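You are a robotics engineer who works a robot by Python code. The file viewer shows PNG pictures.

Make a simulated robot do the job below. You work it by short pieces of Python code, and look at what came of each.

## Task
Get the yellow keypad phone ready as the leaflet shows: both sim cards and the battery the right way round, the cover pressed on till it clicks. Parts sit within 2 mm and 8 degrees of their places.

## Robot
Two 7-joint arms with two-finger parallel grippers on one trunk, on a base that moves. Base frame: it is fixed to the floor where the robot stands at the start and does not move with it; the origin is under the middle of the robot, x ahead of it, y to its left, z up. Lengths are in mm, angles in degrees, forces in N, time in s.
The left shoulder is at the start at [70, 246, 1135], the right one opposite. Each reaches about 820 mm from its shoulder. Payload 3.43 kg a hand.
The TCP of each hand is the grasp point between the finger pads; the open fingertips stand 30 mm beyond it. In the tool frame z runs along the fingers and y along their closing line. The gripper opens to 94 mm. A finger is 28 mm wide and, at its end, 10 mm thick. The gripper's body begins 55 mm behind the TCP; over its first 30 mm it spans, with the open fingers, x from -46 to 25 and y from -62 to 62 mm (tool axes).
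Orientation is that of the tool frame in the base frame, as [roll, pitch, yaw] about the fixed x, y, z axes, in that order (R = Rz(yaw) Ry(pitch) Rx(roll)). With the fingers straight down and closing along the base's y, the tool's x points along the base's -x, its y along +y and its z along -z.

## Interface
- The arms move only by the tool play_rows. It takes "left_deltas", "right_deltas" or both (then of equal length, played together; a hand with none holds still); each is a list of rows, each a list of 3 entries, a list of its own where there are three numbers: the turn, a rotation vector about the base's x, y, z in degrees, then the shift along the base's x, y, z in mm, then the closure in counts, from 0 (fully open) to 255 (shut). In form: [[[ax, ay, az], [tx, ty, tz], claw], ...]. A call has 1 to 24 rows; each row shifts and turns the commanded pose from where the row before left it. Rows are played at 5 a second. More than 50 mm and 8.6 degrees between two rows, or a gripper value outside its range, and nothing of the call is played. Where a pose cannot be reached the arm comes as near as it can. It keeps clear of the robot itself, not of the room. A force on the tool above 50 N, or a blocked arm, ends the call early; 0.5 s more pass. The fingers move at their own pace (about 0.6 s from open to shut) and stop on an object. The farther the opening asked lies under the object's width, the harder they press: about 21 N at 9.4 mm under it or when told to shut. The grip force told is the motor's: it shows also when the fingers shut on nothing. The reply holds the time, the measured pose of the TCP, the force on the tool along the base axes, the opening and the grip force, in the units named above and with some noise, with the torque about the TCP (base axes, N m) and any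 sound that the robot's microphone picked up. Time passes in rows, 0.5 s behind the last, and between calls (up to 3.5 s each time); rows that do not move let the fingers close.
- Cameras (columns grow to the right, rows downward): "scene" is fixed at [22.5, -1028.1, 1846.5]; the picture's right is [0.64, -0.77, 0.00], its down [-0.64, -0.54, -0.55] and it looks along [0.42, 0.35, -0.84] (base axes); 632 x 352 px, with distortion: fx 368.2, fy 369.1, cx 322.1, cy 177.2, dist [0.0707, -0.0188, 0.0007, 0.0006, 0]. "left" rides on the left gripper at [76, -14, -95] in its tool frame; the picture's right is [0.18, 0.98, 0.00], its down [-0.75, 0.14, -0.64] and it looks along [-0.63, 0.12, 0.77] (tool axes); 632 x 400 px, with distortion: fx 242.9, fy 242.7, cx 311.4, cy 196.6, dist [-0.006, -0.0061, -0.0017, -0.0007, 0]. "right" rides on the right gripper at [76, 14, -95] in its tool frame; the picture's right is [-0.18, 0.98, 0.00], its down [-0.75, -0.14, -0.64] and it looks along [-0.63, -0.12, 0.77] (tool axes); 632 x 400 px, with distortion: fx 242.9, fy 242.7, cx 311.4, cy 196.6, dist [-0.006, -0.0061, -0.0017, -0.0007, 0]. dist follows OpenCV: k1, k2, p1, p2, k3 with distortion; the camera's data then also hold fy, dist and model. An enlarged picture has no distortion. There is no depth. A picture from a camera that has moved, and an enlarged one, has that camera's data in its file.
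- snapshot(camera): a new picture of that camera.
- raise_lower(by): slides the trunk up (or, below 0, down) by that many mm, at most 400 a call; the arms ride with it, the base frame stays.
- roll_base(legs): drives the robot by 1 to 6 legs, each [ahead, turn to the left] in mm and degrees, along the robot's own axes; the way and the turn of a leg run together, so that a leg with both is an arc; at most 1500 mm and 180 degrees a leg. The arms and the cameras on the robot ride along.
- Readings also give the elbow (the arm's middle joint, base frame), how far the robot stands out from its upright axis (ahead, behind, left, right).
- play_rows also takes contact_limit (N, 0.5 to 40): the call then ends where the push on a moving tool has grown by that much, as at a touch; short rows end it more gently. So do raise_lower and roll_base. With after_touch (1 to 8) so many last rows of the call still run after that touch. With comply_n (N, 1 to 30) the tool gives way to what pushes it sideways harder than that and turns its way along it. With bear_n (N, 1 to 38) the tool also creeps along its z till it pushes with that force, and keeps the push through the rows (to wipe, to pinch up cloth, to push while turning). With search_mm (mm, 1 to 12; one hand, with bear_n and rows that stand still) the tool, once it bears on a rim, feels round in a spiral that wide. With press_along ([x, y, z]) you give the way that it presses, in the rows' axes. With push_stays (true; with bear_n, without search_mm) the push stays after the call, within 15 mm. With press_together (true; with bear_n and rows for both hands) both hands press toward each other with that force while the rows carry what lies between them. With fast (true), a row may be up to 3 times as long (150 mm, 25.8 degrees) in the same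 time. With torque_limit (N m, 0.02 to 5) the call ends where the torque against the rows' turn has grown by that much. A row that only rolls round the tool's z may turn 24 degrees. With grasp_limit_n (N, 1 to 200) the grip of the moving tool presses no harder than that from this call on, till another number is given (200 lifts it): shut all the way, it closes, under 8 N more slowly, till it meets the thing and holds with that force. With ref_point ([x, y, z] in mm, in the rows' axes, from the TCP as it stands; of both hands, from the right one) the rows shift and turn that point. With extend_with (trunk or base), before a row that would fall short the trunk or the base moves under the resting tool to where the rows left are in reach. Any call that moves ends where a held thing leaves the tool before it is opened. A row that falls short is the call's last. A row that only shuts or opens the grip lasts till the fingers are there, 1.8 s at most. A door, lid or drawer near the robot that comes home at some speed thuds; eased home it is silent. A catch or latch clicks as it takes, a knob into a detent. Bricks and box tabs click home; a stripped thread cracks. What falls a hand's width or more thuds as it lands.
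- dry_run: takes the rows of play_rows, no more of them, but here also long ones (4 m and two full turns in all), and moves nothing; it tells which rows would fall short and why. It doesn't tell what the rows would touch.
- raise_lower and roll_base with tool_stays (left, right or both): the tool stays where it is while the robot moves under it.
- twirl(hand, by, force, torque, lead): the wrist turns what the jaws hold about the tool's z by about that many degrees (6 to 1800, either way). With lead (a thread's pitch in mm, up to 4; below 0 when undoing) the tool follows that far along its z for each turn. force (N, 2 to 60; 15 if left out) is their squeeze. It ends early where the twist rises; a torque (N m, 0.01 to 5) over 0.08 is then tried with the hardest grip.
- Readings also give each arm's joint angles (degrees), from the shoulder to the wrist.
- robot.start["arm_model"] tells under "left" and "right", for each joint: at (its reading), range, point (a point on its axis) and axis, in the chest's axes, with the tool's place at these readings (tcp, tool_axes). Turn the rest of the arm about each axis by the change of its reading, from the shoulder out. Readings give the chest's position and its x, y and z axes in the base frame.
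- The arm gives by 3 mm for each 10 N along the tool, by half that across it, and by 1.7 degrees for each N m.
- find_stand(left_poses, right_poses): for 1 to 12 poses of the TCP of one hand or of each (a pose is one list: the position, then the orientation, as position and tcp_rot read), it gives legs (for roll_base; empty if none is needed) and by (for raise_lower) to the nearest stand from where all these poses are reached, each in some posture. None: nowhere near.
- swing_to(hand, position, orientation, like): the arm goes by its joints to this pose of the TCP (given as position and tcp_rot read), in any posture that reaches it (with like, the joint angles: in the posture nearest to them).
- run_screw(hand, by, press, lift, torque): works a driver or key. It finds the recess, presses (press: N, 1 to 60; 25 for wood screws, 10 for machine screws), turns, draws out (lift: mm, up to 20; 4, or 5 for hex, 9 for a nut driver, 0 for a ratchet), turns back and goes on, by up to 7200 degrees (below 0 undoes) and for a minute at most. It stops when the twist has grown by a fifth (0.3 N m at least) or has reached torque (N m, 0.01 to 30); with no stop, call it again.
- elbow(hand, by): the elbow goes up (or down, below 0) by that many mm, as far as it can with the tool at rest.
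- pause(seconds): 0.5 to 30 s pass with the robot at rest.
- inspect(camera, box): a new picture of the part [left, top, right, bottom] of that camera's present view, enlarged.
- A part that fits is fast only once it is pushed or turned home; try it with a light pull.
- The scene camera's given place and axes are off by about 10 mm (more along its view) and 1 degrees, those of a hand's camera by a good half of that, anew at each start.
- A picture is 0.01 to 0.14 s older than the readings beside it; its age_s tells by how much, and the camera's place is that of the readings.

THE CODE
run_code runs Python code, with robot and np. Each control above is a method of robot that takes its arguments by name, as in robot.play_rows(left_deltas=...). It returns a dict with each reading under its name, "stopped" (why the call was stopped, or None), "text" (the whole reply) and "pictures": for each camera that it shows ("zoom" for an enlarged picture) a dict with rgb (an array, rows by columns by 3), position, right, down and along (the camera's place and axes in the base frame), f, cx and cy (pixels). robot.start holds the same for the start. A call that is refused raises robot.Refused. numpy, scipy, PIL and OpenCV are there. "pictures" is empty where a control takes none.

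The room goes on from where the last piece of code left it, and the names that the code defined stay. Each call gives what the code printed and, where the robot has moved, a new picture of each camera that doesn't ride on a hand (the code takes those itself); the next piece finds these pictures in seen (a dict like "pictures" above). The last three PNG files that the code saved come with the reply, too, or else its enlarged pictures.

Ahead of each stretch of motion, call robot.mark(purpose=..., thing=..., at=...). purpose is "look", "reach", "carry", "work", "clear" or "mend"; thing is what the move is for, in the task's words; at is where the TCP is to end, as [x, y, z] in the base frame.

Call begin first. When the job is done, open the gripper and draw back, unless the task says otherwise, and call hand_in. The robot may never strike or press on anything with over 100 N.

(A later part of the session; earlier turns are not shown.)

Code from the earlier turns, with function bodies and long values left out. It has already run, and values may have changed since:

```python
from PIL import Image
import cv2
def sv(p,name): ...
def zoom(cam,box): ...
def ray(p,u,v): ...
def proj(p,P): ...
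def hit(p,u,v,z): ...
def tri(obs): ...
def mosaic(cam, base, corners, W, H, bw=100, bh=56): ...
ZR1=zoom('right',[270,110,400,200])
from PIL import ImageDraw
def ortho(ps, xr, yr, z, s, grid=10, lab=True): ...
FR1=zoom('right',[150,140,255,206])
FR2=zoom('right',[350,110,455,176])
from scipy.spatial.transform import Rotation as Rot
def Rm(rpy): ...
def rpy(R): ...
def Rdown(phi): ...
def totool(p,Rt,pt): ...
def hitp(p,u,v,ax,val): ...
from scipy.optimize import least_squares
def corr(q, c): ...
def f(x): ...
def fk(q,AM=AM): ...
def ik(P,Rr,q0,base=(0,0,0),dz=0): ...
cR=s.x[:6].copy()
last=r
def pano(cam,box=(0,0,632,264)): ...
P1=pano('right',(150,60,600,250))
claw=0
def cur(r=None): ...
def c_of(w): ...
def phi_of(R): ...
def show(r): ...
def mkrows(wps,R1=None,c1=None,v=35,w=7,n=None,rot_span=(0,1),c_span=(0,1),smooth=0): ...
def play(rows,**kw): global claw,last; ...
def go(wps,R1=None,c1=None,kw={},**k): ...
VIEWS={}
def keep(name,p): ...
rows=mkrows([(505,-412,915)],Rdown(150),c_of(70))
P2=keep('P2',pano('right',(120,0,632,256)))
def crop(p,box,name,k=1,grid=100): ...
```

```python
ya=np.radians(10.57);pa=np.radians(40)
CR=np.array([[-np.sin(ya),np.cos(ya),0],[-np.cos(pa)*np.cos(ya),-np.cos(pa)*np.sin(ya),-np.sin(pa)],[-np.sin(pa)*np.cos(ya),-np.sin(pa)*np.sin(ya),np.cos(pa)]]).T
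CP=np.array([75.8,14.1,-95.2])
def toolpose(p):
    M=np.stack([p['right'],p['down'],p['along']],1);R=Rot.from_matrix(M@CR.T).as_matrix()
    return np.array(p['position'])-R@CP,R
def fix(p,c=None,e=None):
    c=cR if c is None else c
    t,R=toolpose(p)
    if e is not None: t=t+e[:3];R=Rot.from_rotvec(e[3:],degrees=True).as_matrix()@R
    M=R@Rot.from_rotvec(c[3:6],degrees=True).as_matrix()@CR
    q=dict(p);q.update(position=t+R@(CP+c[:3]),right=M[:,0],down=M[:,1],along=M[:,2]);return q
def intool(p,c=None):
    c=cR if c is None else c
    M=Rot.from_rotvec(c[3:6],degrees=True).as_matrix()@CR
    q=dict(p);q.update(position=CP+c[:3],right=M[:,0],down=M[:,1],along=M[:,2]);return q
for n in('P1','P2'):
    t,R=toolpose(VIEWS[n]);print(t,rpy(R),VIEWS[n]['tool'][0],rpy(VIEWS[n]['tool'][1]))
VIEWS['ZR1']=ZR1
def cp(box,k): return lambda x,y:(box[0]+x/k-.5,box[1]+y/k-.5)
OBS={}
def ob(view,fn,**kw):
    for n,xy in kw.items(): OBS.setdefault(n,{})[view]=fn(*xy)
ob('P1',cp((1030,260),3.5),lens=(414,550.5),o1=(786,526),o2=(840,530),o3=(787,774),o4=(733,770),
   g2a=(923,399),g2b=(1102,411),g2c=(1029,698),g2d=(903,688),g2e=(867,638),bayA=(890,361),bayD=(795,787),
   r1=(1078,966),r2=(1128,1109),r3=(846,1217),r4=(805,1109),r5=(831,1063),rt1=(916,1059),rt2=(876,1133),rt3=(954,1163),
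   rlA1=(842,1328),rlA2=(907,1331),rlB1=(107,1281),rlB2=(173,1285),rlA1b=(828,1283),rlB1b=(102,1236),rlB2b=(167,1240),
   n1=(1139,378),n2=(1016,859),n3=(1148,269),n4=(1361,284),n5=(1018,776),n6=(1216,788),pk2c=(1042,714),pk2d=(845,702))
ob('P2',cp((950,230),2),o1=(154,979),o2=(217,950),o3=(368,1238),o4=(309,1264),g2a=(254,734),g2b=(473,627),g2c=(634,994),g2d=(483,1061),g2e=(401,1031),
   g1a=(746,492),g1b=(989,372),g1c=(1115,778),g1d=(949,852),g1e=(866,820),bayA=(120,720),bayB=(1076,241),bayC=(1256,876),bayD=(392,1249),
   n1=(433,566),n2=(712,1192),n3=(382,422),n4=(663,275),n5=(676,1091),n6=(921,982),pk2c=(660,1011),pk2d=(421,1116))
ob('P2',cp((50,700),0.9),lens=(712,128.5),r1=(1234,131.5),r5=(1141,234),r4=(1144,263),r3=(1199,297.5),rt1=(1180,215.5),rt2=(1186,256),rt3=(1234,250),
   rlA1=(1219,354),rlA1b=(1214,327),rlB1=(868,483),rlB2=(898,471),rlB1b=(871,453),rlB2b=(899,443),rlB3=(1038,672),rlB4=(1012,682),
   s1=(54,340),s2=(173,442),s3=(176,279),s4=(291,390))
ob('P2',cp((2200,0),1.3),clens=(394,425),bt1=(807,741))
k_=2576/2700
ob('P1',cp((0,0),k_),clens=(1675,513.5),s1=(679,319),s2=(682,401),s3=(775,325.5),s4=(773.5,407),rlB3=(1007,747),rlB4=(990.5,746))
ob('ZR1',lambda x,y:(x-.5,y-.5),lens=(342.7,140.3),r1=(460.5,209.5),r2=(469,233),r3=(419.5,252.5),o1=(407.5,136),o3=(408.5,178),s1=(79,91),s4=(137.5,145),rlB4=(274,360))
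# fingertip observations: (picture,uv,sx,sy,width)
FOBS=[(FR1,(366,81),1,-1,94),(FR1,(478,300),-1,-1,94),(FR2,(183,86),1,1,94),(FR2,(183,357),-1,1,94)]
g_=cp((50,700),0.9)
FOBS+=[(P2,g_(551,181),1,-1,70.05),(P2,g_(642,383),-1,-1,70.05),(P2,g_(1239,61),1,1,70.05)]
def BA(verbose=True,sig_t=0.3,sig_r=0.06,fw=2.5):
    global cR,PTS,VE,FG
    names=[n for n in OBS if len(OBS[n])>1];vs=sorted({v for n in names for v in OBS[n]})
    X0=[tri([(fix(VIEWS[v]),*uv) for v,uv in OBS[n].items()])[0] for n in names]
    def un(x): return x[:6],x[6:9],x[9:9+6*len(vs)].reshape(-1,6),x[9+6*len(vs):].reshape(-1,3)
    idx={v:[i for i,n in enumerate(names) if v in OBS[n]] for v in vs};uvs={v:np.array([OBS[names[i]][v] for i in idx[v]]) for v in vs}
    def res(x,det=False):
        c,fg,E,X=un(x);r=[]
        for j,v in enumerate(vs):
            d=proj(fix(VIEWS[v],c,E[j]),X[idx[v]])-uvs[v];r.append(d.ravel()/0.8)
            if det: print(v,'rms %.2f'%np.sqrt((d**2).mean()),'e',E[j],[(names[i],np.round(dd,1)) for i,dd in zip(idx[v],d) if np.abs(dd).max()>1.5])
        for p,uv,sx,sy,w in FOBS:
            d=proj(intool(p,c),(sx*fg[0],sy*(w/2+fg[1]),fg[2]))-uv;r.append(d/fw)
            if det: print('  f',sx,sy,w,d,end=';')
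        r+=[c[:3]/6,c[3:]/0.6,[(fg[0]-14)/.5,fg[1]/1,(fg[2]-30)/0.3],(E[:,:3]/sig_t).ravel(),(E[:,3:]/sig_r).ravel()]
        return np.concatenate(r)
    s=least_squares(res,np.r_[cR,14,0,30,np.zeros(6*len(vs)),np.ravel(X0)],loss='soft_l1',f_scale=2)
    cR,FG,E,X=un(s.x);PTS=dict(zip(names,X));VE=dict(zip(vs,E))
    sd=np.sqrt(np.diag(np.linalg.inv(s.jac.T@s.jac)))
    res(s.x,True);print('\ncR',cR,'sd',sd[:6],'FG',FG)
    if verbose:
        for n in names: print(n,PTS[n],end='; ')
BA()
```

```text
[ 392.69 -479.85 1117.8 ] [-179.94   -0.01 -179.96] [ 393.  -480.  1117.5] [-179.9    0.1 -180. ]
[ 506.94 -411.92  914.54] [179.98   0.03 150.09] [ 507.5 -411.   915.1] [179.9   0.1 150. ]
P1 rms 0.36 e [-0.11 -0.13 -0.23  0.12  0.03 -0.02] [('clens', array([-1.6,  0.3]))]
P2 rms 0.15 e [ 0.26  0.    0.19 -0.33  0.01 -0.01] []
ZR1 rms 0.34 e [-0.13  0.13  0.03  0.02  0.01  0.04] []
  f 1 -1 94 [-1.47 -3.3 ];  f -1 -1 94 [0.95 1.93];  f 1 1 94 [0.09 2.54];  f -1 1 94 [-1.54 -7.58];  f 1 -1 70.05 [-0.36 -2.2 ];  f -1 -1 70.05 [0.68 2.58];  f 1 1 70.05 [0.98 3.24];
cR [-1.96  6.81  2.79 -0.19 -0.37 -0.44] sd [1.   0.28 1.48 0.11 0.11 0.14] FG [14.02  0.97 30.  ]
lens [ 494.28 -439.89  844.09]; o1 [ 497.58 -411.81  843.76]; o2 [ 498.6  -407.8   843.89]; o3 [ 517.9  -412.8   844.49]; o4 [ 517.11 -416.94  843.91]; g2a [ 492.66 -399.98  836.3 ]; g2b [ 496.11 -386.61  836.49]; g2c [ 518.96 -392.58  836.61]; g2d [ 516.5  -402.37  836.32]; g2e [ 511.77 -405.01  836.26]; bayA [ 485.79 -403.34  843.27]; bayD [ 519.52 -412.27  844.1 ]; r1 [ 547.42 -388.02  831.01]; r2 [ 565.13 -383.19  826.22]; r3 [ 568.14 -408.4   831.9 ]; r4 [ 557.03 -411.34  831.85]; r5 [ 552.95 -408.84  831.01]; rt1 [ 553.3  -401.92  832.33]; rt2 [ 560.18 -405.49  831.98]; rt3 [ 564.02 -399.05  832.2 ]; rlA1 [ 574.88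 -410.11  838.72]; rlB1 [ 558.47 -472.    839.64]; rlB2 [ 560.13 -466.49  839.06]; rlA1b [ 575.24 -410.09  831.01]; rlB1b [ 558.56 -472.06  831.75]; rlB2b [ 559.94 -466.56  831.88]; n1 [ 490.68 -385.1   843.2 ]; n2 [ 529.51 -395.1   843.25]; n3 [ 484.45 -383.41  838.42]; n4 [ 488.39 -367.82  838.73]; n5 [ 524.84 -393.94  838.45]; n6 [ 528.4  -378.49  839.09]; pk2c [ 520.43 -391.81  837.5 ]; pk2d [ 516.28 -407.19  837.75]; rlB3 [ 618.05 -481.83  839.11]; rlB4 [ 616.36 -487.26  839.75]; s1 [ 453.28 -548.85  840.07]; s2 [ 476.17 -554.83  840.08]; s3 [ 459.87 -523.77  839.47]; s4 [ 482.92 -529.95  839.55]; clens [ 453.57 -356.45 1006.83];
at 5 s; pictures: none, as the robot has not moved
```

```python
del OBS['clens']['P1']
TP=[]
def cur(r=None):
    if r is not None: return np.array(r['right_position'],float),Rm(r['right_tcp_rot'])
    return toolpose(robot.snapshot(camera='right')['pictures']['right'])
def play(rows,**kw):
    global last,claw
    for i in range(0,len(rows),24):
        last=robot.play_rows(right_deltas=rows[i:i+24],**kw);claw=rows[i:i+24][-1][2]
        if last['stopped']:break
    show(last);t,R=cur();TP.append((cur(last),(t,R)));print('  cam-derived',t,'phi %.2f'%phi_of(R),'tilt',np.degrees(R[:2,2]));return last
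robot.mark(purpose='reach',thing='red sim card',at=[557.6,-393.6,861])
go([(557.6,-393.6,882)],Rdown(104),c_of(20))
P3=keep('P3',pano('right',(0,0,632,256)));sv(P3,'P3.png')
crop(P3,(0,0,3792,1536),'a.png',0.45,200)
crop(P3,(1200,400,2300,1400),'b.png',1.3)
```

```text
t 7.5 pos [ 555.8 -394.8  882.7] phi 103.90 tilt [0.03 0.32] F [0.3, 0.3, -0.3] T [-0.01, 0.0, 0.01] w 20.1 g 0.2 q [132.9, -12.7, -35.9, 97.7, 60.5, -63.2, 45.4] stop None
  > right joints allow a turn about the tool's z of: [120.0, -290.0]
  cam-derived [ 555.22 -394.7   881.25] phi 103.87 tilt [0.08 0.34]
at 8 s; pictures: scene, a.png, b.png
```

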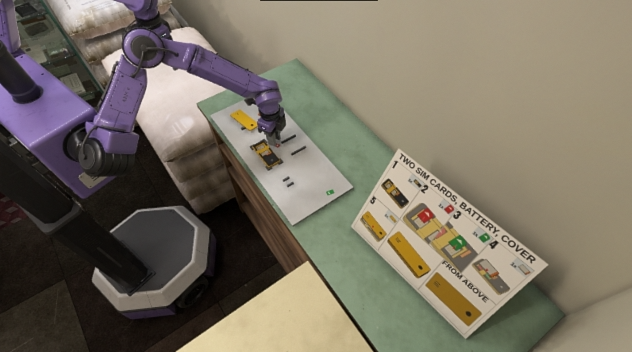

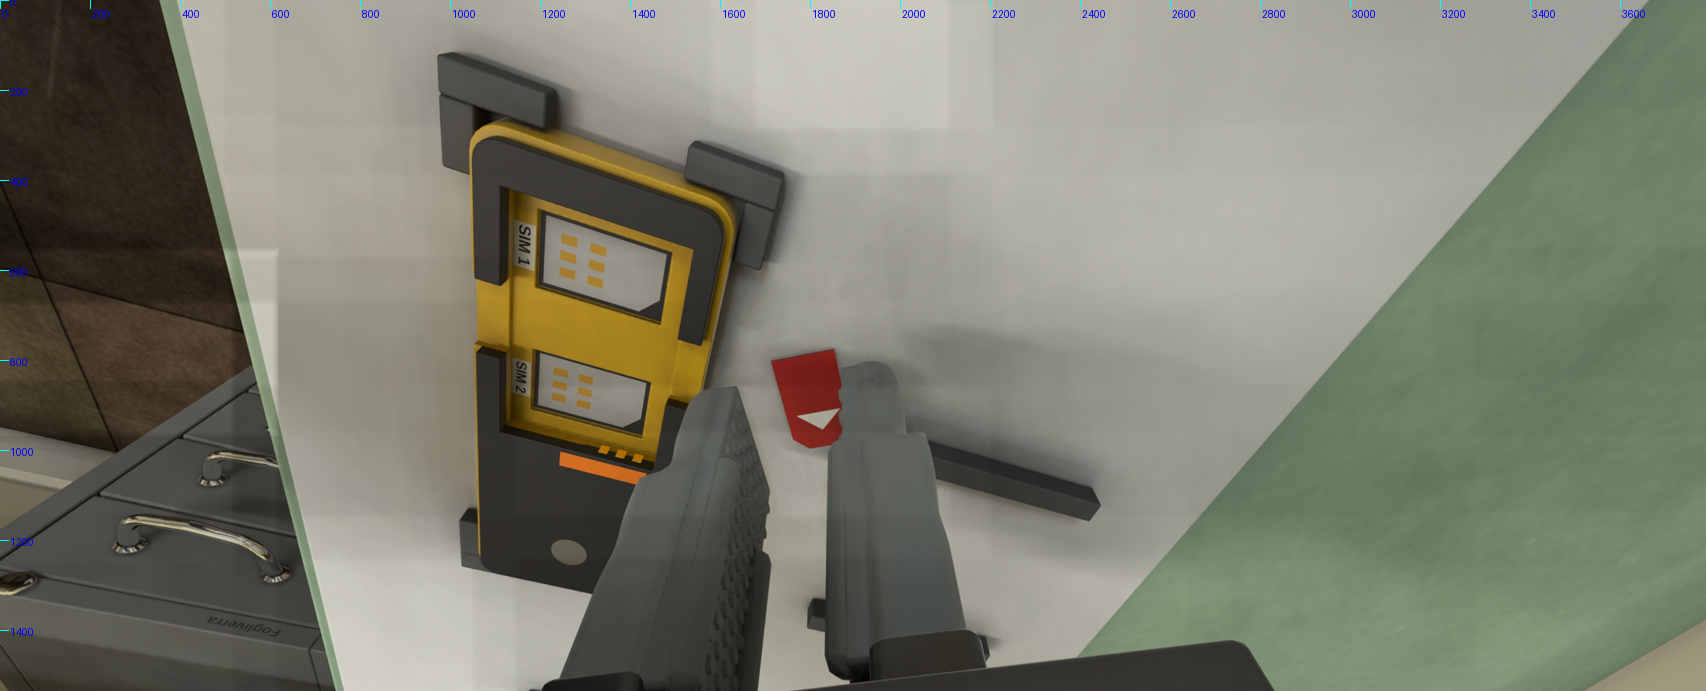

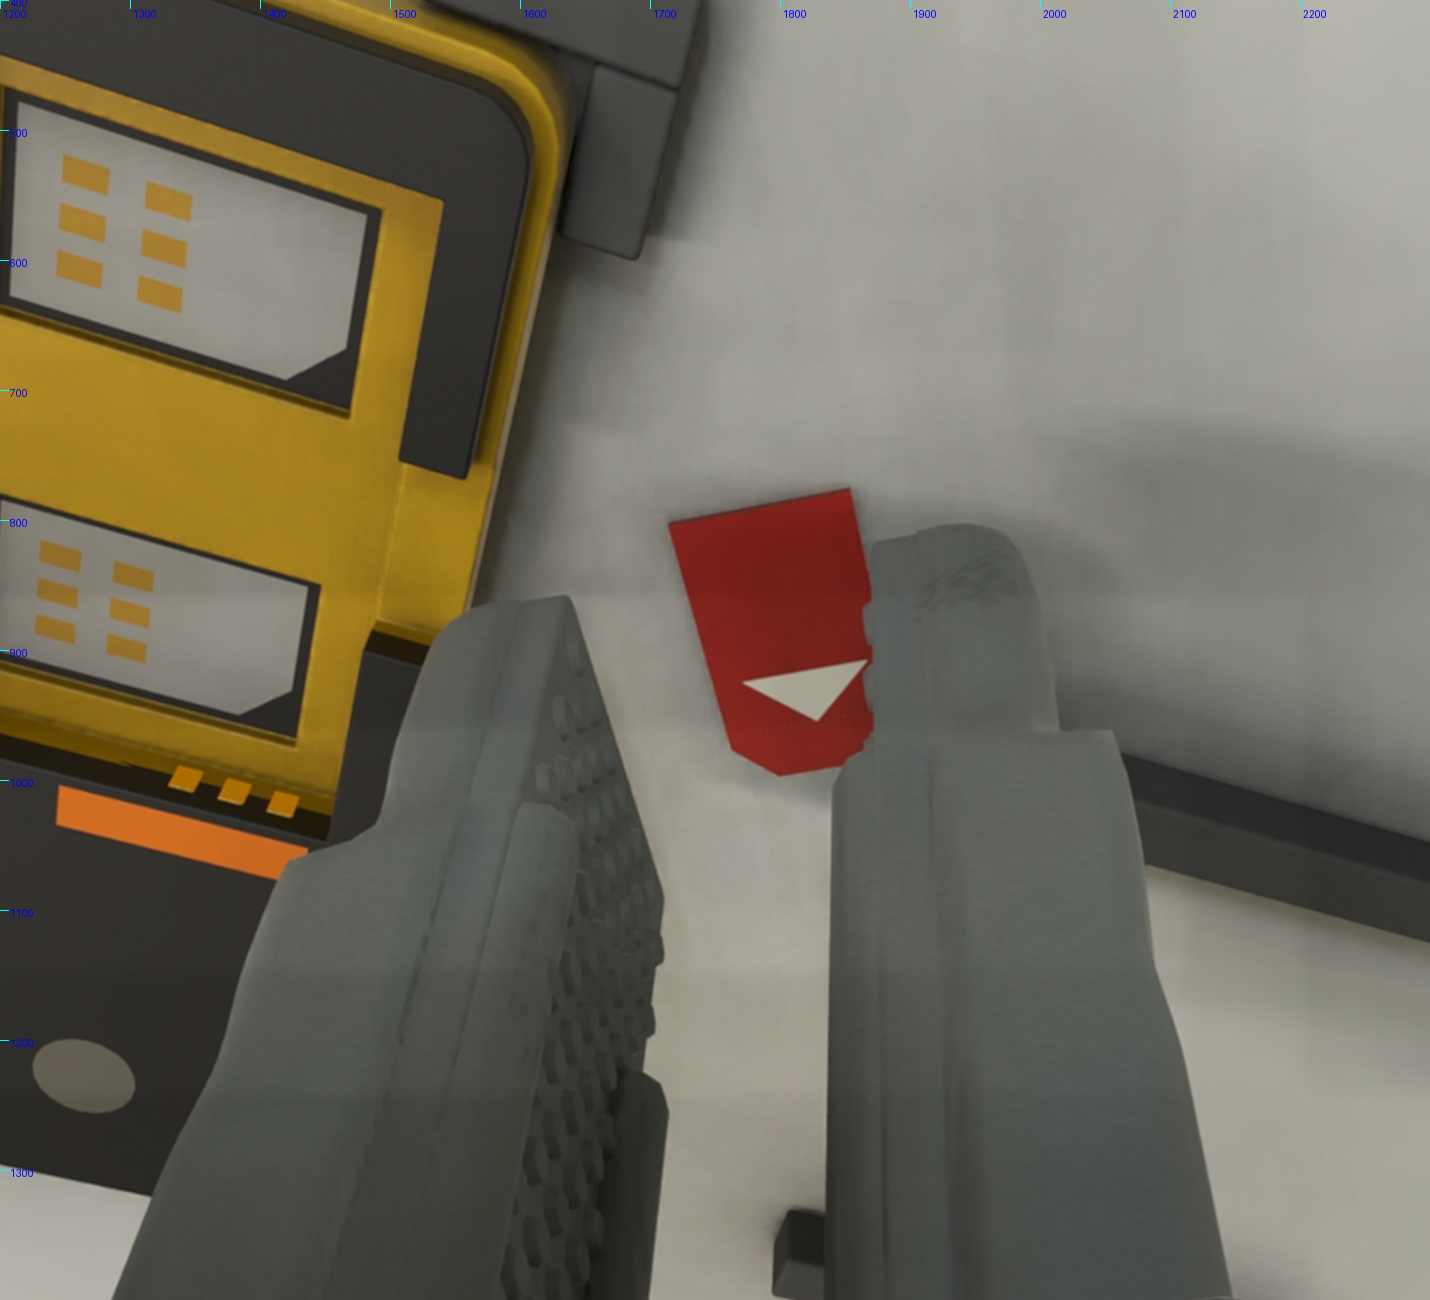

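```python
crop(P3,(1000,230,1700,1100),'a.png',1.8)
print(toolpose(P3)[0],cur()[0])
```

```text
[ 555.22 -394.7   881.25] [ 555.22 -394.7   881.25]
at 8 s; pictures: a.png
```

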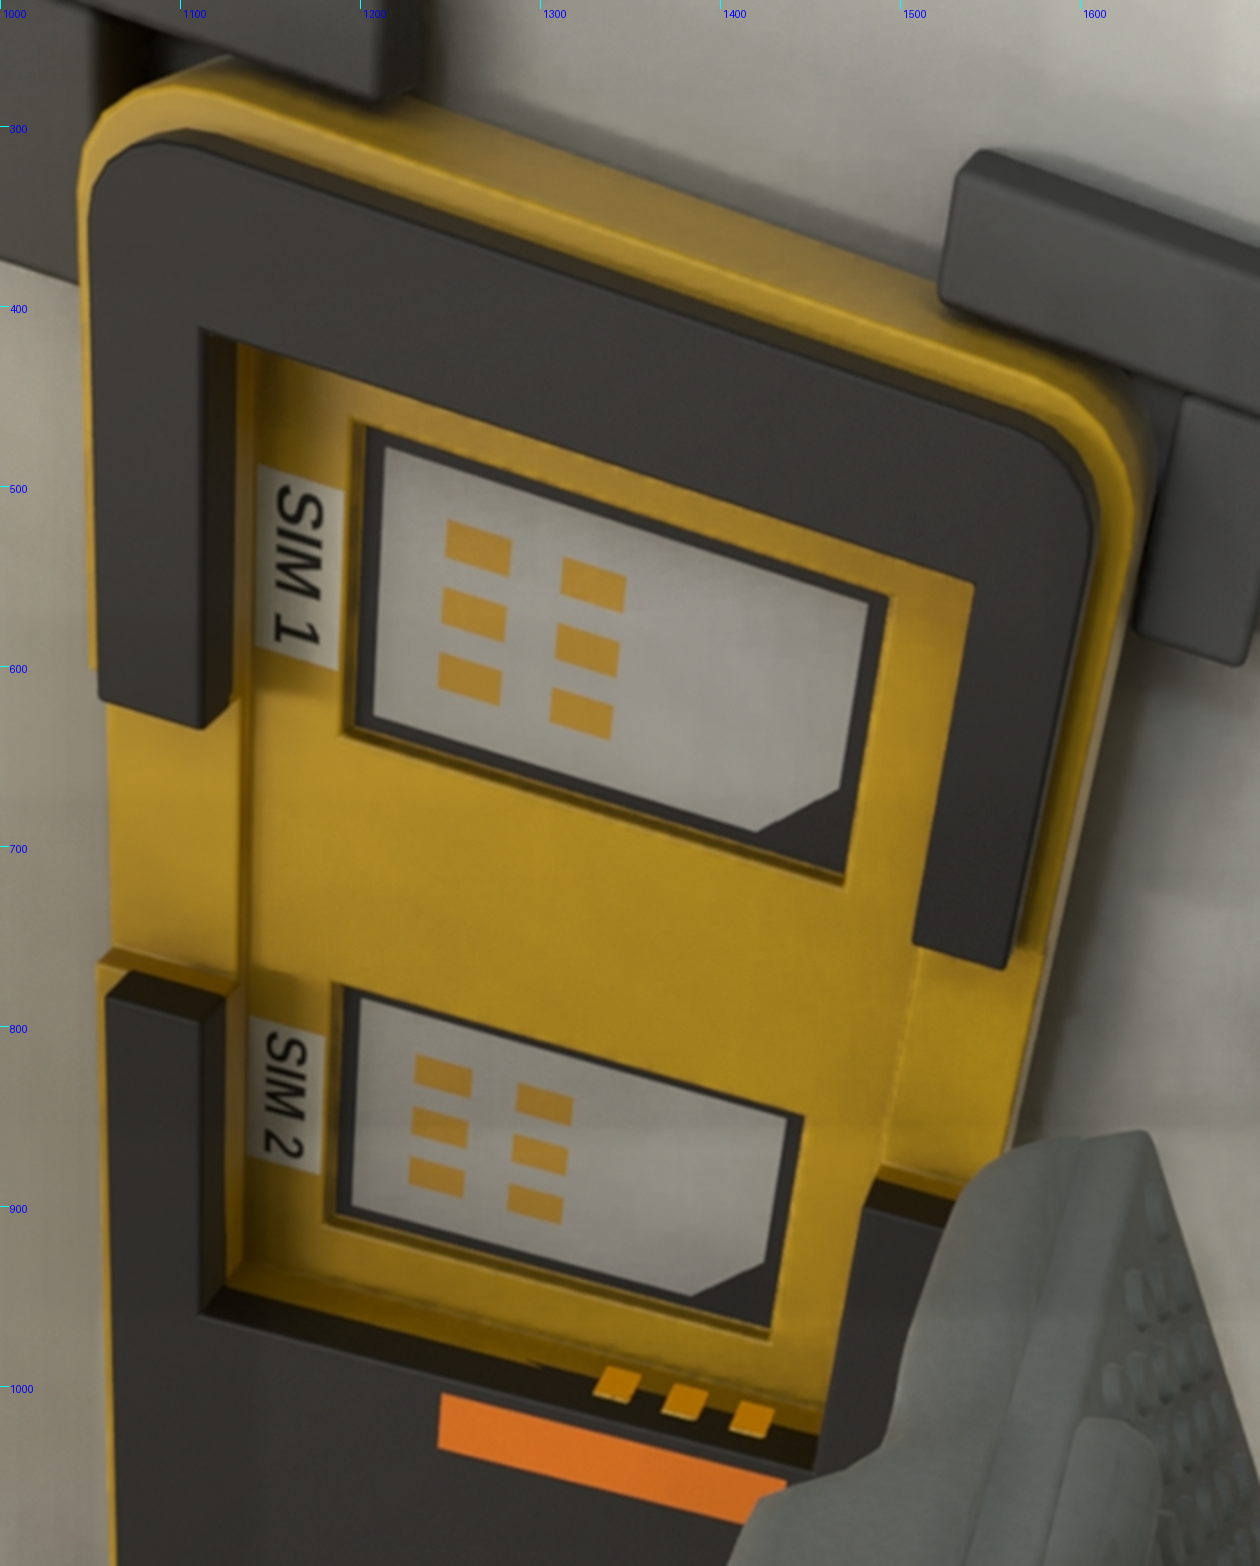

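```python
ob('P3',cp((1000,230),1.8),g1b=(386,446),g1a=(373,715),g1c=(869,604),g1e=(839,788),g1d=(756,832),g2b=(361,997),g2a=(351,1205),g2c=(787,1119),g2e=(764,1262),g2d=(692,1296),
   bayB=(198,324),bayC=(975,584),bayA=(198,1314),bayD=(815,1473),o2=(442,1393),o1=(438,1447),o3=(787,1481),n1=(201,1023),
   pk1b=(351,418),pk1a=(339,736),pk1c=(890,596),pk1d=(844,888),pk2b=(331,980),pk2a=(323,1224),pk2c=(805,1116),pk2d=(769,1344),n7=(201,730),n8=(912,944),n9=(1005,970),n10=(862,1207),n11=(97,700),n12=(104,997))
ob('P2',cp((950,230),2),pk1a=(722,484),pk1b=(1004,345),pk1c=(1143,796),pk1d=(880,912),pk2a=(230,728),pk2b=(484,604),n7=(719,421),n8=(938,1017),n10=(681,1129),n11=(685,327),n12=(391,479))
g_=cp((1200,400),1.3)
ob('P3',g_,lens=(84,1076.5),r1=(668.5,524),r2=(850.5,490),r5=(731,749),r4=(779,776),rt1=(741,682.5),rt2=(817.5,721),rt3=(869,659.5))
ob('P1',cp((1030,260),3.5),pk2a=(915,391),pk2b=(1121,404),n10=(1028,803))
FOBS+=[(P3,g_(569,595),1,-1,20.0),(P3,g_(665,898),-1,-1,20.0),(P3,g_(871,541),1,1,20.0)]
BA()
```

```text
P1 rms 1.48 e [-0.09  0.09 -0.14  0.06  0.02 -0.08] [('g2d', array([9.3, 1.3])), ('g2e', array([-9.3, -1.6]))]
P2 rms 0.58 e [ 0.14 -0.1  -0.2  -0.03  0.01  0.08] [('g2d', array([-2. ,  0.2])), ('g2e', array([ 3. , -0.2])), ('g1d', array([-0.7,  2.3])), ('g1e', array([ 0.8, -3.1]))]
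P3 rms 0.36 e [ 0.02  0.02  0.29 -0.02  0.01  0.01] [('g1e', array([0.5, 1.8]))]
ZR1 rms 0.33 e [-0.07 -0.    0.06  0.   -0.    0.01] []
  f 1 -1 94 [-1.42 -2.45];  f -1 -1 94 [0.13 1.36];  f 1 1 94 [-0.37  1.64];  f -1 1 94 [ -1.76 -10.37];  f 1 -1 70.05 [-0.09 -1.59];  f -1 -1 70.05 [0.13 1.72];  f 1 1 70.05 [0.71 2.55];  f 1 -1 20.0 [ 0.71 -1.44];  f -1 -1 20.0 [0.3  2.29];  f 1 1 20.0 [0.93 0.85];
cR [-2.3   6.38  2.61 -0.39 -0.27 -0.43] sd [0.45 0.24 0.63 0.1  0.09 0.12] FG [13.9   0.94 29.99]
lens [ 494.13 -439.26  844.08]; o1 [ 497.37 -411.24  843.99]; o2 [ 498.42 -407.29  844.08]; o3 [ 517.82 -412.32  844.27]; o4 [ 516.83 -416.36  844.14]; g2a [ 492.46 -399.41  836.62]; g2b [ 495.99 -386.16  836.64]; g2c [ 518.72 -392.07  836.94]; g2d [ 513.69 -400.3   843.15]; g2e [ 514.04 -405.97  829.82]; bayA [ 485.56 -402.78  843.89]; bayD [ 519.45 -411.83  843.92]; r1 [ 546.89 -387.44  831.73]; r2 [ 561.37 -383.65  831.75]; r3 [ 567.96 -407.82  831.8 ]; r4 [ 556.63 -410.68  832.09]; r5 [ 552.3  -408.17  831.88]; rt1 [ 553.07 -401.32  832.35]; rt2 [ 559.78 -404.82  832.2 ]; rt3 [ 563.81 -398.49  832.23]; rlA1 [ 574.67 -409.56  838.63]; rlB1 [ 558.43 -471.44  838.91]; rlB2 [ 560.09 -465.93  838.39]; rlA1b [ 575.1  -409.52  830.82]; rlB1b [ 558.58 -471.49  830.94]; rlB2b [ 559.94 -465.98  831.13]; n1 [ 490.43 -384.65  843.83]; n2 [ 529.14 -394.58  843.72]; n3 [ 484.23 -382.93  839.1 ]; n4 [ 488.12 -367.41  839.59]; n5 [ 524.51 -393.4   838.89]; n6 [ 528.   -378.    839.73]; pk2c [ 520.08 -391.26  838.03]; pk2d [ 516.07 -406.66  837.96]; g1a [ 500.11 -370.41  836.55]; g1b [ 503.63 -357.15  836.53]; g1c [ 526.34 -363.09  836.81]; g1d [ 521.04 -372.32  843.78]; g1e [ 521.88 -375.96  828.81]; bayB [ 499.21 -350.57  843.81]; bayC [ 533.1  -359.56  844.07]; rlB3 [ 618.28 -481.41  837.99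]; rlB4 [ 616.58 -486.83  838.62]; s1 [ 453.44 -548.47  838.52]; s2 [ 476.34 -554.5   838.41]; s3 [ 459.98 -523.27  838.25]; s4 [ 483.04 -529.47  838.24]; pk1b [ 502.67 -355.75  837.64]; pk1a [ 498.63 -371.11  837.78]; pk1c [ 527.71 -362.29  838.03]; pk1d [ 523.71 -377.72  837.81]; pk2b [ 495.11 -384.72  837.8 ]; pk2a [ 491.1  -400.04  837.79]; n7 [ 494.49 -368.98  843.73]; n8 [ 528.46 -377.84  844.11]; n10 [ 524.29 -393.43  844.21]; n11 [ 489.86 -367.76  843.8 ]; n12 [ 485.73 -383.56  843.77];
at 8 s; pictures: none, as the robot has not moved
```

```python
for s_ in'12': OBS['g%sd'%s_]['P3'],OBS['g%se'%s_]['P3']=OBS['g%se'%s_]['P3'],OBS['g%sd'%s_]['P3']
FOBS=[f_ for f_ in FOBS if f_[1]!=(183,357)]
BA(False)
def phoneframe():
    global PO,PR
    PO=np.mean([PTS['bay'+k] for k in'ABCD'],0)
    ex=sum(PTS['g2'+k]-PTS['g1'+k] for k in'abcde')+PTS['bayA']-PTS['bayB']+PTS['bayD']-PTS['bayC']+PTS['lens']-PO
    ex[2]=0;ex/=np.linalg.norm(ex);PR=np.stack([ex,np.cross([0,0,1],ex),[0,0,1]],1);print('PO',PO,'ang',phi_of(PR))
phoneframe()
def ph(P): return (np.array(P)-PO)@PR
def W(p): return PO+np.array(p,float)@PR.T
for n in sorted(PTS): print(n,ph(PTS[n]),end='; ')
q=fix(P3,e=VE['P3'])
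rc={n:hit(q,*OBS[n]['P3'],831.9) for n in('r1','r2','r4','r5')};print('\n',rc)
ax=rc['r5']-rc['r1'];nx=rc['r2']-rc['r1'];print(np.degrees(np.arctan2(ax[1],ax[0])),np.degrees(np.arctan2(nx[1],nx[0])),np.linalg.norm(nx),np.linalg.norm(ax),np.degrees(np.arctan2(*(PTS['r3']-PTS['r2'])[1::-1])))
print('body side bottom/top',[ph(hit(q,*cp((1000,230),1.8)(*uv),z)) for uv,z in[((1085,800),831),((1075,800),841),((1043,958),839.2),((110,930),839.2),((700,275),841),((700,215),831),((97,964),841)]])
```

```text
P1 rms 0.35 e [-0.12  0.1  -0.13  0.07  0.02 -0.08] []
P2 rms 0.27 e [ 0.1  -0.1  -0.22 -0.07  0.02  0.07] []
P3 rms 0.21 e [ 0.06 -0.05  0.29  0.    0.01  0.01] []
ZR1 rms 0.33 e [-0.05  0.04  0.08  0.01 -0.01  0.01] []
  f 1 -1 94 [-1.   -1.44];  f -1 -1 94 [-0.19  0.07];  f 1 1 94 [-1.01  0.52];  f 1 -1 70.05 [ 0.11 -0.82];  f -1 -1 70.05 [-0.22  0.19];  f 1 1 70.05 [0.17 1.72];  f 1 -1 20.0 [ 0.51 -1.18];  f -1 -1 20.0 [-0.07  0.25];  f 1 1 20.0 [0.64 0.59];
cR [-2.55  6.48  2.45 -0.42 -0.23 -0.3 ] sd [0.47 0.24 0.64 0.1  0.09 0.12] FG [13.75  0.94 29.99]
PO [ 509.42 -381.24  844.  ] ang -104.79560185555763
bayA [ 26.91 -17.52  -0.04]; bayB [-27.05 -17.55  -0.07]; bayC [-26.94  17.51   0.15]; bayD [27.08 17.56 -0.04]; g1a [ -8.1  -11.66  -7.36]; g1b [-21.81 -11.62  -7.37]; g1c [-21.81  11.86  -7.11]; g1d [-11.85  11.83  -7.23]; g1e [-8.07  7.97 -7.28]; g2a [ 21.9  -11.7   -7.32]; g2b [  8.19 -11.65  -7.29]; g2c [ 8.15 11.84 -7.01]; g2d [18.16 11.82 -7.19]; g2e [21.93  7.98 -7.33]; lens [60.04  0.02  0.1 ]; n1 [  8.14 -17.4   -0.09]; n10 [ 8.06 17.58  0.28]; n11 [ -8.06 -22.24  -0.09]; n12 [  8.27 -22.23  -0.14]; n2 [ 7.94 22.56 -0.23]; n3 [  8.04 -23.84  -4.82]; n4 [ -7.96 -24.01  -4.33]; n5 [ 7.97 17.77 -5.06]; n6 [-7.81 17.26 -4.22]; n7 [ -8.05 -17.45  -0.16]; n8 [-8.08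 17.65  0.19]; o1 [32.11 -3.95  0.04]; o2 [28.01 -3.93  0.14]; o3 [27.97 16.1   0.31]; o4 [32.13 16.17  0.18]; pk1a [ -7.04 -12.91  -6.13]; pk1b [-22.92 -12.89  -6.26]; pk1c [-22.94  12.99  -5.89]; pk1d [-7.   13.03 -6.13]; pk2a [ 22.85 -12.86  -6.15]; pk2b [  7.02 -12.86  -6.12]; pk2c [ 7.02 12.95 -5.91]; pk2d [22.93 12.97 -5.99]; r1 [ -3.47  37.92 -12.24]; r2 [-10.8   50.98 -12.22]; r3 [ 10.91  63.45 -12.17]; r4 [ 16.55  53.23 -11.9 ]; r5 [ 15.22  48.41 -12.1 ]; rlA1 [10.9  70.39 -5.33]; rlA1b [ 10.74  70.78 -13.14]; rlB1 [74.87 70.35 -5.07]; rlB1b [ 74.88  70.5  -13.03]; rlB2 [69.12 70.55 -5.59]; rlB2b [ 69.2   70.42 -12.84]; rlB3 [ 69.35 130.74  -6.  ]; rlB4 [ 75.03 130.48  -5.38]; rt1 [  8.4   47.42 -11.63]; rt2 [ 10.09  54.8  -11.78]; rt3 [  2.94  57.09 -11.75]; s1 [175.97 -11.71  -5.42]; s2 [176.    11.97  -5.54]; s3 [149.94 -11.76  -5.69]; s4 [150.11  12.12  -5.71]; 
 {'r1': array([ 546.98, -387.53,  831.9 ]), 'r2': array([ 561.47, -383.77,  831.9 ]), 'r4': array([ 556.65, -410.96,  831.9 ]), 'r5': array([ 552.35, -408.41,  831.9 ])}
-75.5626083749826 14.550795933599506 14.969204945362696 21.562640084804812 -74.91997792811623
body side bottom/top [array([-12.91,  24.  , -13.  ]), array([-16.88,  23.98,  -3.  ]), array([-7.07, 24.  , -4.8 ]), array([  6.95, -23.75,  -4.8 ]), array([-35.32,   2.93,  -3.  ]), array([-35.19,   0.55, -13.  ]), array([  8.12, -23.72,  -3.  ])]
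at 8 s; pictures: none, as the robot has not moved
```

```python
go([(557.45,-393.35,873.5)],Rdown(104.7),n=3)
```

```text
t 8.5 pos [ 558.7 -390.9  875.3] phi 104.70 tilt [-0.05 -0.22] F [-0.7, -0.6, -0.6] T [0.0, -0.03, 0.02] w 20.1 g 0.0 q [133.6, -10.5, -32.9, 97.3, 55.5, -60.2, 46.6] stop None
  > right joints allow a turn about the tool's z of: [130.0, -290.0]
  cam-derived [ 557.97 -392.41  874.52] phi 104.79 tilt [ 0.04 -0.01]
at 9 s; pictures: scene
```

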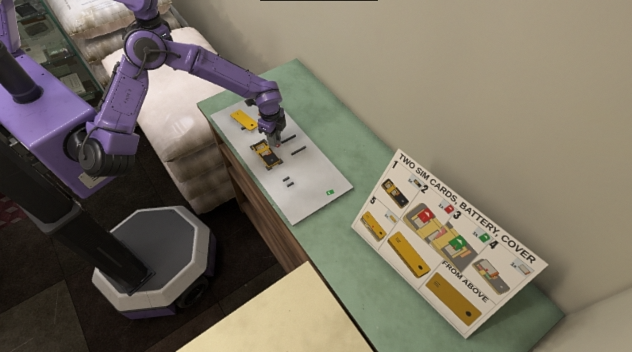

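```python
print(cur()[0])
# model points on the phone for automatic pose refinement (gold pads in both pockets)
def blob(p,Pc,half,test,s=20):
    # centroid in plane z=Pc[2] (phone axes) of pixels passing test -> pixel coords
    xs=np.arange(-half[0],half[0]+1e-6,1/s);ys=np.arange(-half[1],half[1]+1e-6,1/s)
    G=np.stack(np.meshgrid(xs,ys),-1);G=np.concatenate([G,np.zeros(G.shape[:2]+(1,))],-1)+Pc
    m=proj(p,W(G)).astype(np.float32);im=cv2.remap(p['rgb'],m[...,0],m[...,1],cv2.INTER_LINEAR).astype(float)
    return im,G
def patch(p,Pc,half,s=12):
    return blob(p,np.array(Pc,float),half,None,s)[0]
FEAT={'pads1':((-15,-4,-7.27),(5.8,6.5)),'pads2':((15,-4,-7.27),(5.8,6.5)),'lens':((60,0,0.1),(7,7)),'orA':((30.4,-3,0.1),(3,4)),'orB':((30.4,15,0.2),(3,4)),'cut1':((-11,9,-7.27),(2.6,3)),'cut2':((19,9,-7.27),(2.6,3))}
def gray(im): return (im[...,0]*0.2+im[...,1]*0.2+im[...,2]*0.6).astype(np.float32)
def locate(p,feats=None,ref='P2',srch=3.5,thr=0.85,verbose=True):
    q=fix(p);qr=fix(VIEWS[ref],e=VE[ref]);obs=[];s=12
    for n in(feats or FEAT):
        Pc,h=FEAT[n];T=patch(qr,Pc,h,s).astype(np.float32);I=patch(q,Pc,(h[0]+srch,h[1]+srch),s).astype(np.float32)
        if n.startswith('or'): T=T[...,0].copy();I=I[...,0].copy()
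        else: T=gray(T);I=gray(I)
        M=cv2.matchTemplate(I,T,cv2.TM_CCOEFF_NORMED);j,i=np.unravel_index(M.argmax(),M.shape)
        if M.max()<thr or i in(0,M.shape[1]-1) or j in(0,M.shape[0]-1): continue
        di=(M[j,i-1]-M[j,i+1])/(2*(M[j,i-1]-2*M[j,i]+M[j,i+1]));dj=(M[j-1,i]-M[j+1,i])/(2*(M[j-1,i]-2*M[j,i]+M[j+1,i]))
        d=np.array([(i+di)/s-srch,(j+dj)/s-srch,0]);obs.append((W(Pc),proj(q,W(np.array(Pc)+d))))
        if verbose: print(' ',n,'%.2f'%M.max(),d[:2],end=';')
    def res(e): return np.concatenate([(proj(fix(p,e=e),X)-uv)/0.6 for X,uv in obs]+[e[:3]/0.4,e[3:]/0.08])
    e=least_squares(res,np.zeros(6)).x
    if verbose: print('\n  e',e)
    p['e']=e;return e
def truetool(p):
    t,R=toolpose(p);e=p.get('e',np.zeros(6));return t+e[:3],Rot.from_rotvec(e[3:],degrees=True).as_matrix()@R
P4=keep('P4',pano('right',(150,20,360,210)));locate(P4)
def draw(p,polys,box,name,k=1.5):
    q=fix(p,e=p.get('e'));I=Image.fromarray(p['rgb']).crop(box);I=I.resize((int(I.width*k),int(I.height*k)),Image.BICUBIC);d=ImageDraw.Draw(I,'RGBA')
    for P,col in polys:
        uv=(proj(q,np.array(P))-box[:2]+.5)*k;d.line([tuple(x) for x in np.r_[uv,uv[:1]]],fill=col)
    I.save(name)
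def rect(c,ang,hx,hy,z=None):
    a_=np.array([np.cos(np.radians(ang)),np.sin(np.radians(ang)),0]);n_=np.cross([0,0,1],a_);c=np.array(c,float)
    return [c+sx*hx*a_+sy*hy*n_ for sx,sy in[(1,1),(1,-1),(-1,-1),(-1,1)]]
def fingers(t,R,w,dz=0):
    return [([t+R@np.array([x,sy*y,30])+[0,0,dz] for x,y in[(14,w/2),(14,w/2+10.5),(-14,w/2+10.5),(-14,w/2)]],(0,255,0,255)) for sy in(1,-1)]
t,R=truetool(P4);print(t)
draw(P4,[(rect((557.4,-397.74,831.9),-75.3,12.5,7.5),(0,255,255,255))]+fingers(t,R,20)+fingers(t,R,20,861-t[2]),(300,400,1260,1140),'a.png')
```

```text
[ 557.97 -392.41  874.52]
  pads1 0.99 [-0.31 -0.18];  pads2 0.98 [-0.47 -0.05];  orA 1.00 [-0.56  0.01];  orB 0.95 [-0.68 -0.12];  cut1 1.00 [-0.37 -0.27];  cut2 1.00 [-0.48 -0.14];
  e [ 0.23 -0.23  0.58 -0.04  0.   -0.13]
[ 558.2  -392.63  875.1 ]
at 9 s; pictures: a.png
```

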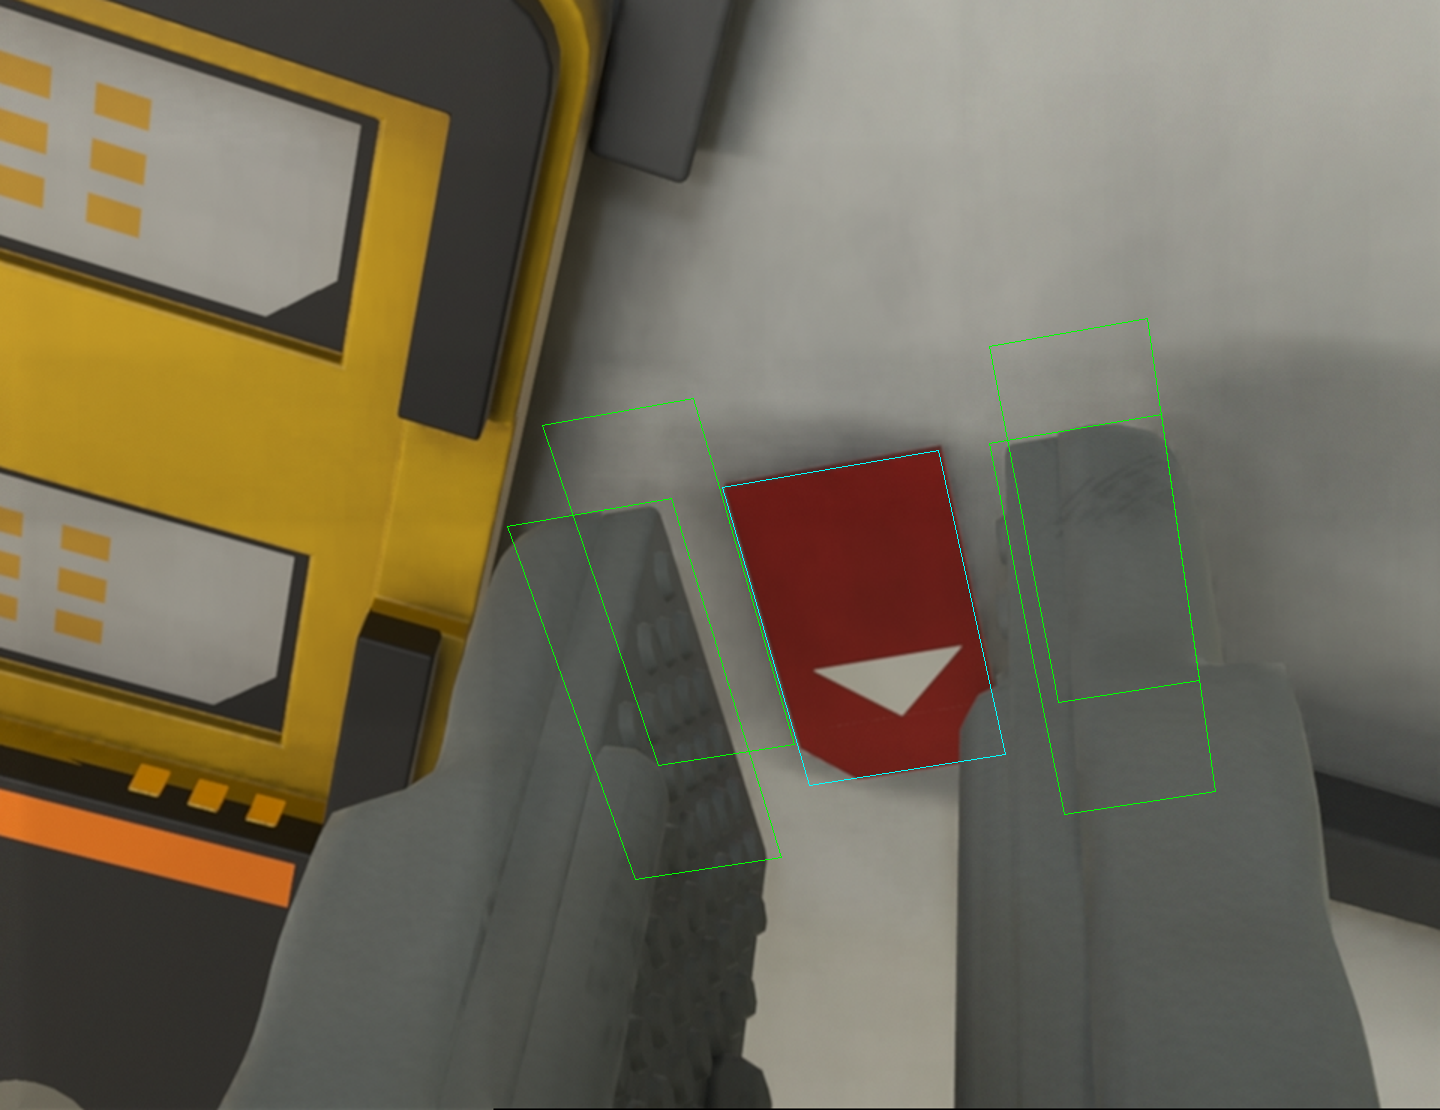

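```python
c=claw
play([[[0,0,0],[-0.7,-0.65,-2.5],c],[[0,0,0],[0,0,-3],c],[[0,0,0],[0,0,-3],c],[[0,0,0],[0,0,-2.3],c]],contact_limit=3)
P5=keep('P5',pano('right',(150,20,360,210)));locate(P5)
t,R=truetool(P5);print(t)
draw(P5,[(rect((557.4,-397.74,831.9),-75.3,12.5,7.5),(0,255,255,255))]+fingers(t,R,20,861-t[2]),(300,400,1260,1140),'a.png')
```

```text
t 9.8 pos [ 557.8 -393.6  863.7] phi 104.70 tilt [-0.05 -0.22] F [0.8, 0.1, -0.2] T [0.02, 0.01, -0.01] w 20.1 g 0.0 q [132.4, -9.8, -32.5, 97.3, 55.5, -58.5, 45.6] stop None
  > right joints allow a turn about the tool's z of: [130.0, -290.0]
  cam-derived [ 556.17 -393.09  863.39] phi 104.78 tilt [ 0.04 -0.06]
  pads1 0.98 [-0.22 -1.46];  pads2 0.99 [-0.23 -1.41];  orA 1.00 [-0.21 -1.39];  orB 0.95 [-0.28 -1.45];  cut1 0.99 [-0.2  -1.51];  cut2 1.00 [-0.24 -1.41];
  e [ 1.34 -0.59  0.07 -0.02 -0.02 -0.05]
[ 557.51 -393.68  863.45]
at 10 s; pictures: scene, a.png
```

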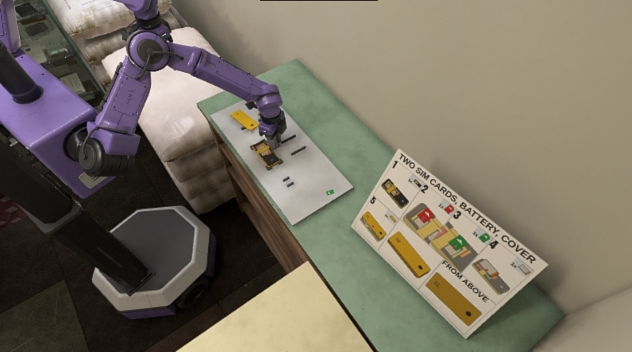

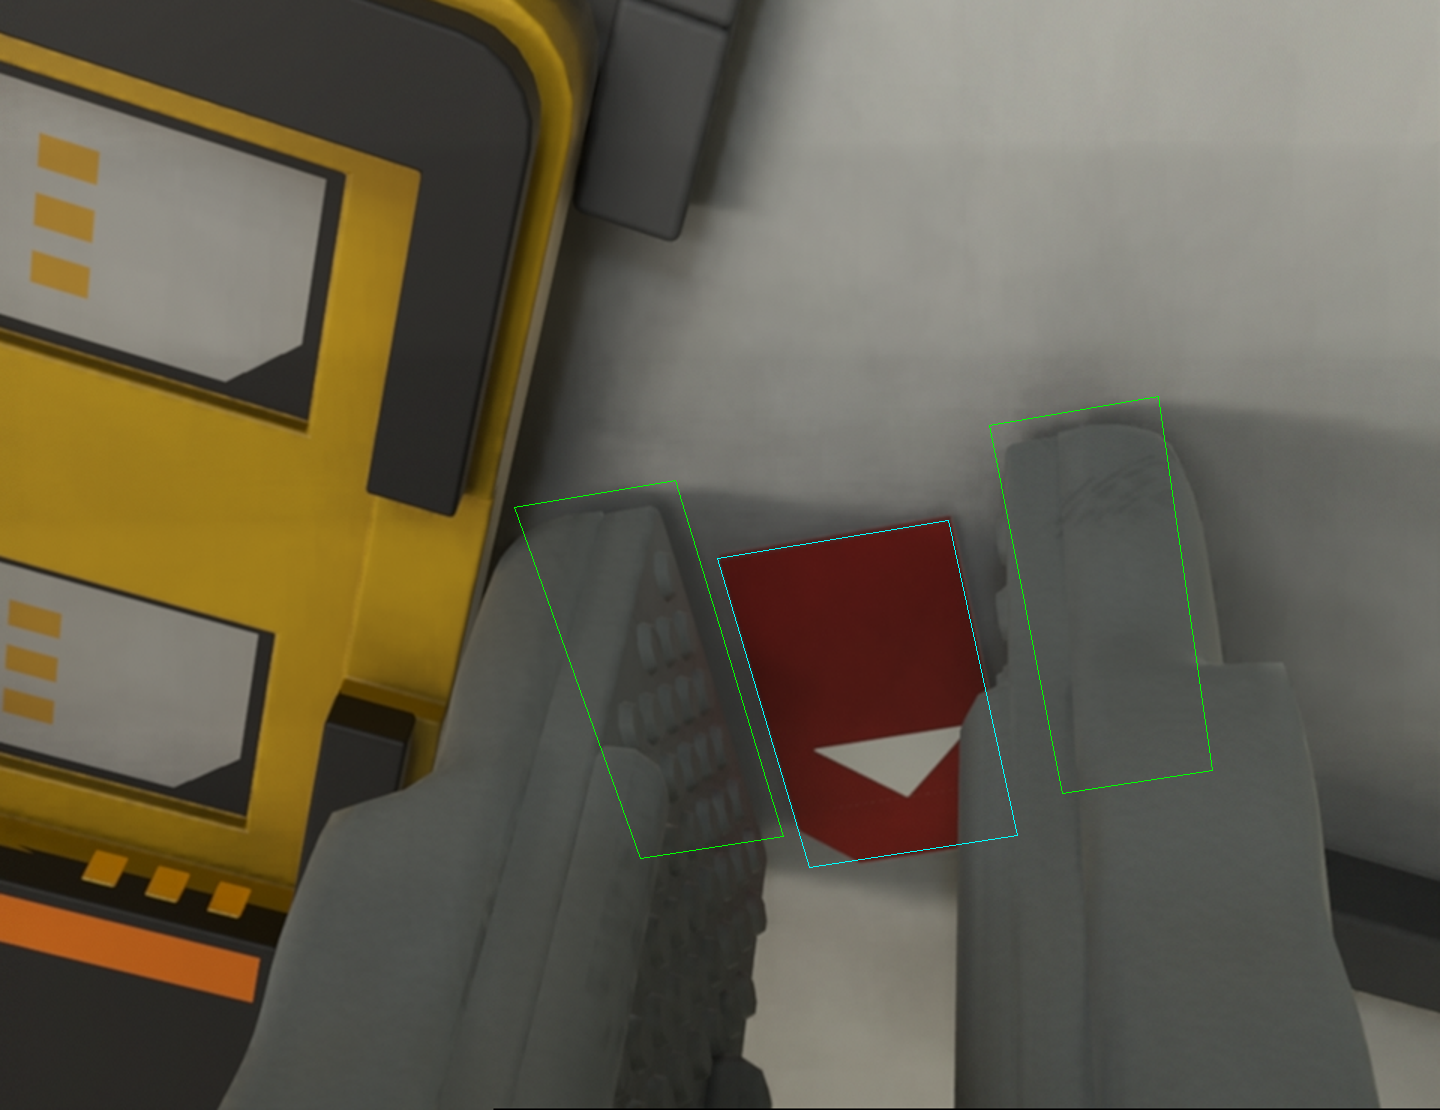

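```python
c=claw
Z3_=[0,0,0]
def still(n,c=None): return [[[0,0,0],[0,0,0],claw if c is None else c] for _ in range(n)]
play([[Z3_,[0,0.2,-1.6],c],[Z3_,[0,0,-1.1],c]]+still(4))
print([k for k in last.keys()])
```

```text
t 11.0 pos [ 556.8 -393.   861. ] phi 104.70 tilt [ 0.05 -0.19] F [0.8, -0.3, 1.4] T [0.03, -0.02, -0.01] w 20.5 g 0.5 q [132.2, -9.7, -32.4, 97.2, 55.5, -58.2, 45.4] stop None
  > right_mean force: [0.21, -0.13, 0.88]
  > right joints allow a turn about the tool's z of: [130.0, -290.0]
  cam-derived [ 557.16 -394.9   862.97] phi 104.74 tilt [ 0.01 -0.13]
['stopped', 'text', 'time_s', 'left_position', 'left_tcp_rot', 'left_wrist_force', 'left_mean force', 'left_torque', 'left_width', 'left_gripper_force', 'left_joint angles', 'left_elbow', 'right_position', 'right_tcp_rot', 'right_wrist_force', 'right_mean force', 'right_torque', 'right_width', 'right_gripper_force', 'right_joint angles', 'right_elbow', "right joints allow a turn about the tool's z of", 'trunk travel left (down, up)', 'robot x, y, heading', 'stands out', 'chest position', 'chest axes', 'pictures']
at 11 s; pictures: scene
```

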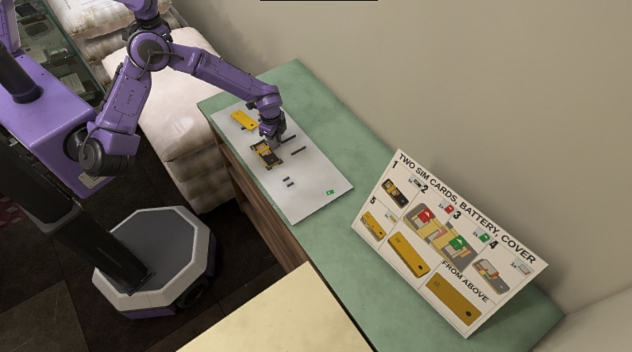

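```python
P6=keep('P6',pano('right',(150,20,360,210)));locate(P6);print(truetool(P6)[0])
play(still(3,255),grasp_limit_n=4)
P7=keep('P7',pano('right',(150,20,360,210)));locate(P7)
t,R=truetool(P7);print(t)
draw(P7,[(rect((557.4,-397.74,831.9),-75.3,12.5,7.5),(0,255,255,255))],(500,600,1160,1100),'a.png',2)
```

```text
pads1 0.98 [ 2.02 -0.78];  pads2 0.98 [ 2.49 -0.77];  orA 1.00 [ 2.88 -0.8 ];  orB 0.96 [ 2.8  -0.52];  cut1 1.00 [ 2.1  -0.57];  cut2 1.00 [ 2.58 -0.57];
  e [ 0.53  1.06 -1.64  0.04 -0.06 -0.02]
[ 557.68 -393.84  861.33]
t 12.2 pos [ 556.8 -393.   861. ] phi 104.70 tilt [ 0.03 -0.1 ] F [0.3, 0.1, 0.6] T [0.01, -0.01, 0.02] w 14.9 g 3.7 q [132.2, -9.7, -32.4, 97.2, 55.5, -58.2, 45.4] stop None
  > right_mean force: [0.05, -0.19, 0.76]
  > right joints allow a turn about the tool's z of: [130.0, -290.0]
  cam-derived [ 557.15 -394.95  862.93] phi 104.74 tilt [-0.  -0.1]
  pads1 0.99 [ 2.04 -0.76];  pads2 0.99 [ 2.5  -0.75];  orA 1.00 [ 2.88 -0.79];  orB 1.00 [ 2.81 -0.46];  cut1 1.00 [ 2.13 -0.59];  cut2 1.00 [ 2.53 -0.5 ];
  e [ 0.52  1.08 -1.6   0.03 -0.06 -0.05]
[ 557.67 -393.88  861.33]
at 12 s; pictures: scene, a.png
```

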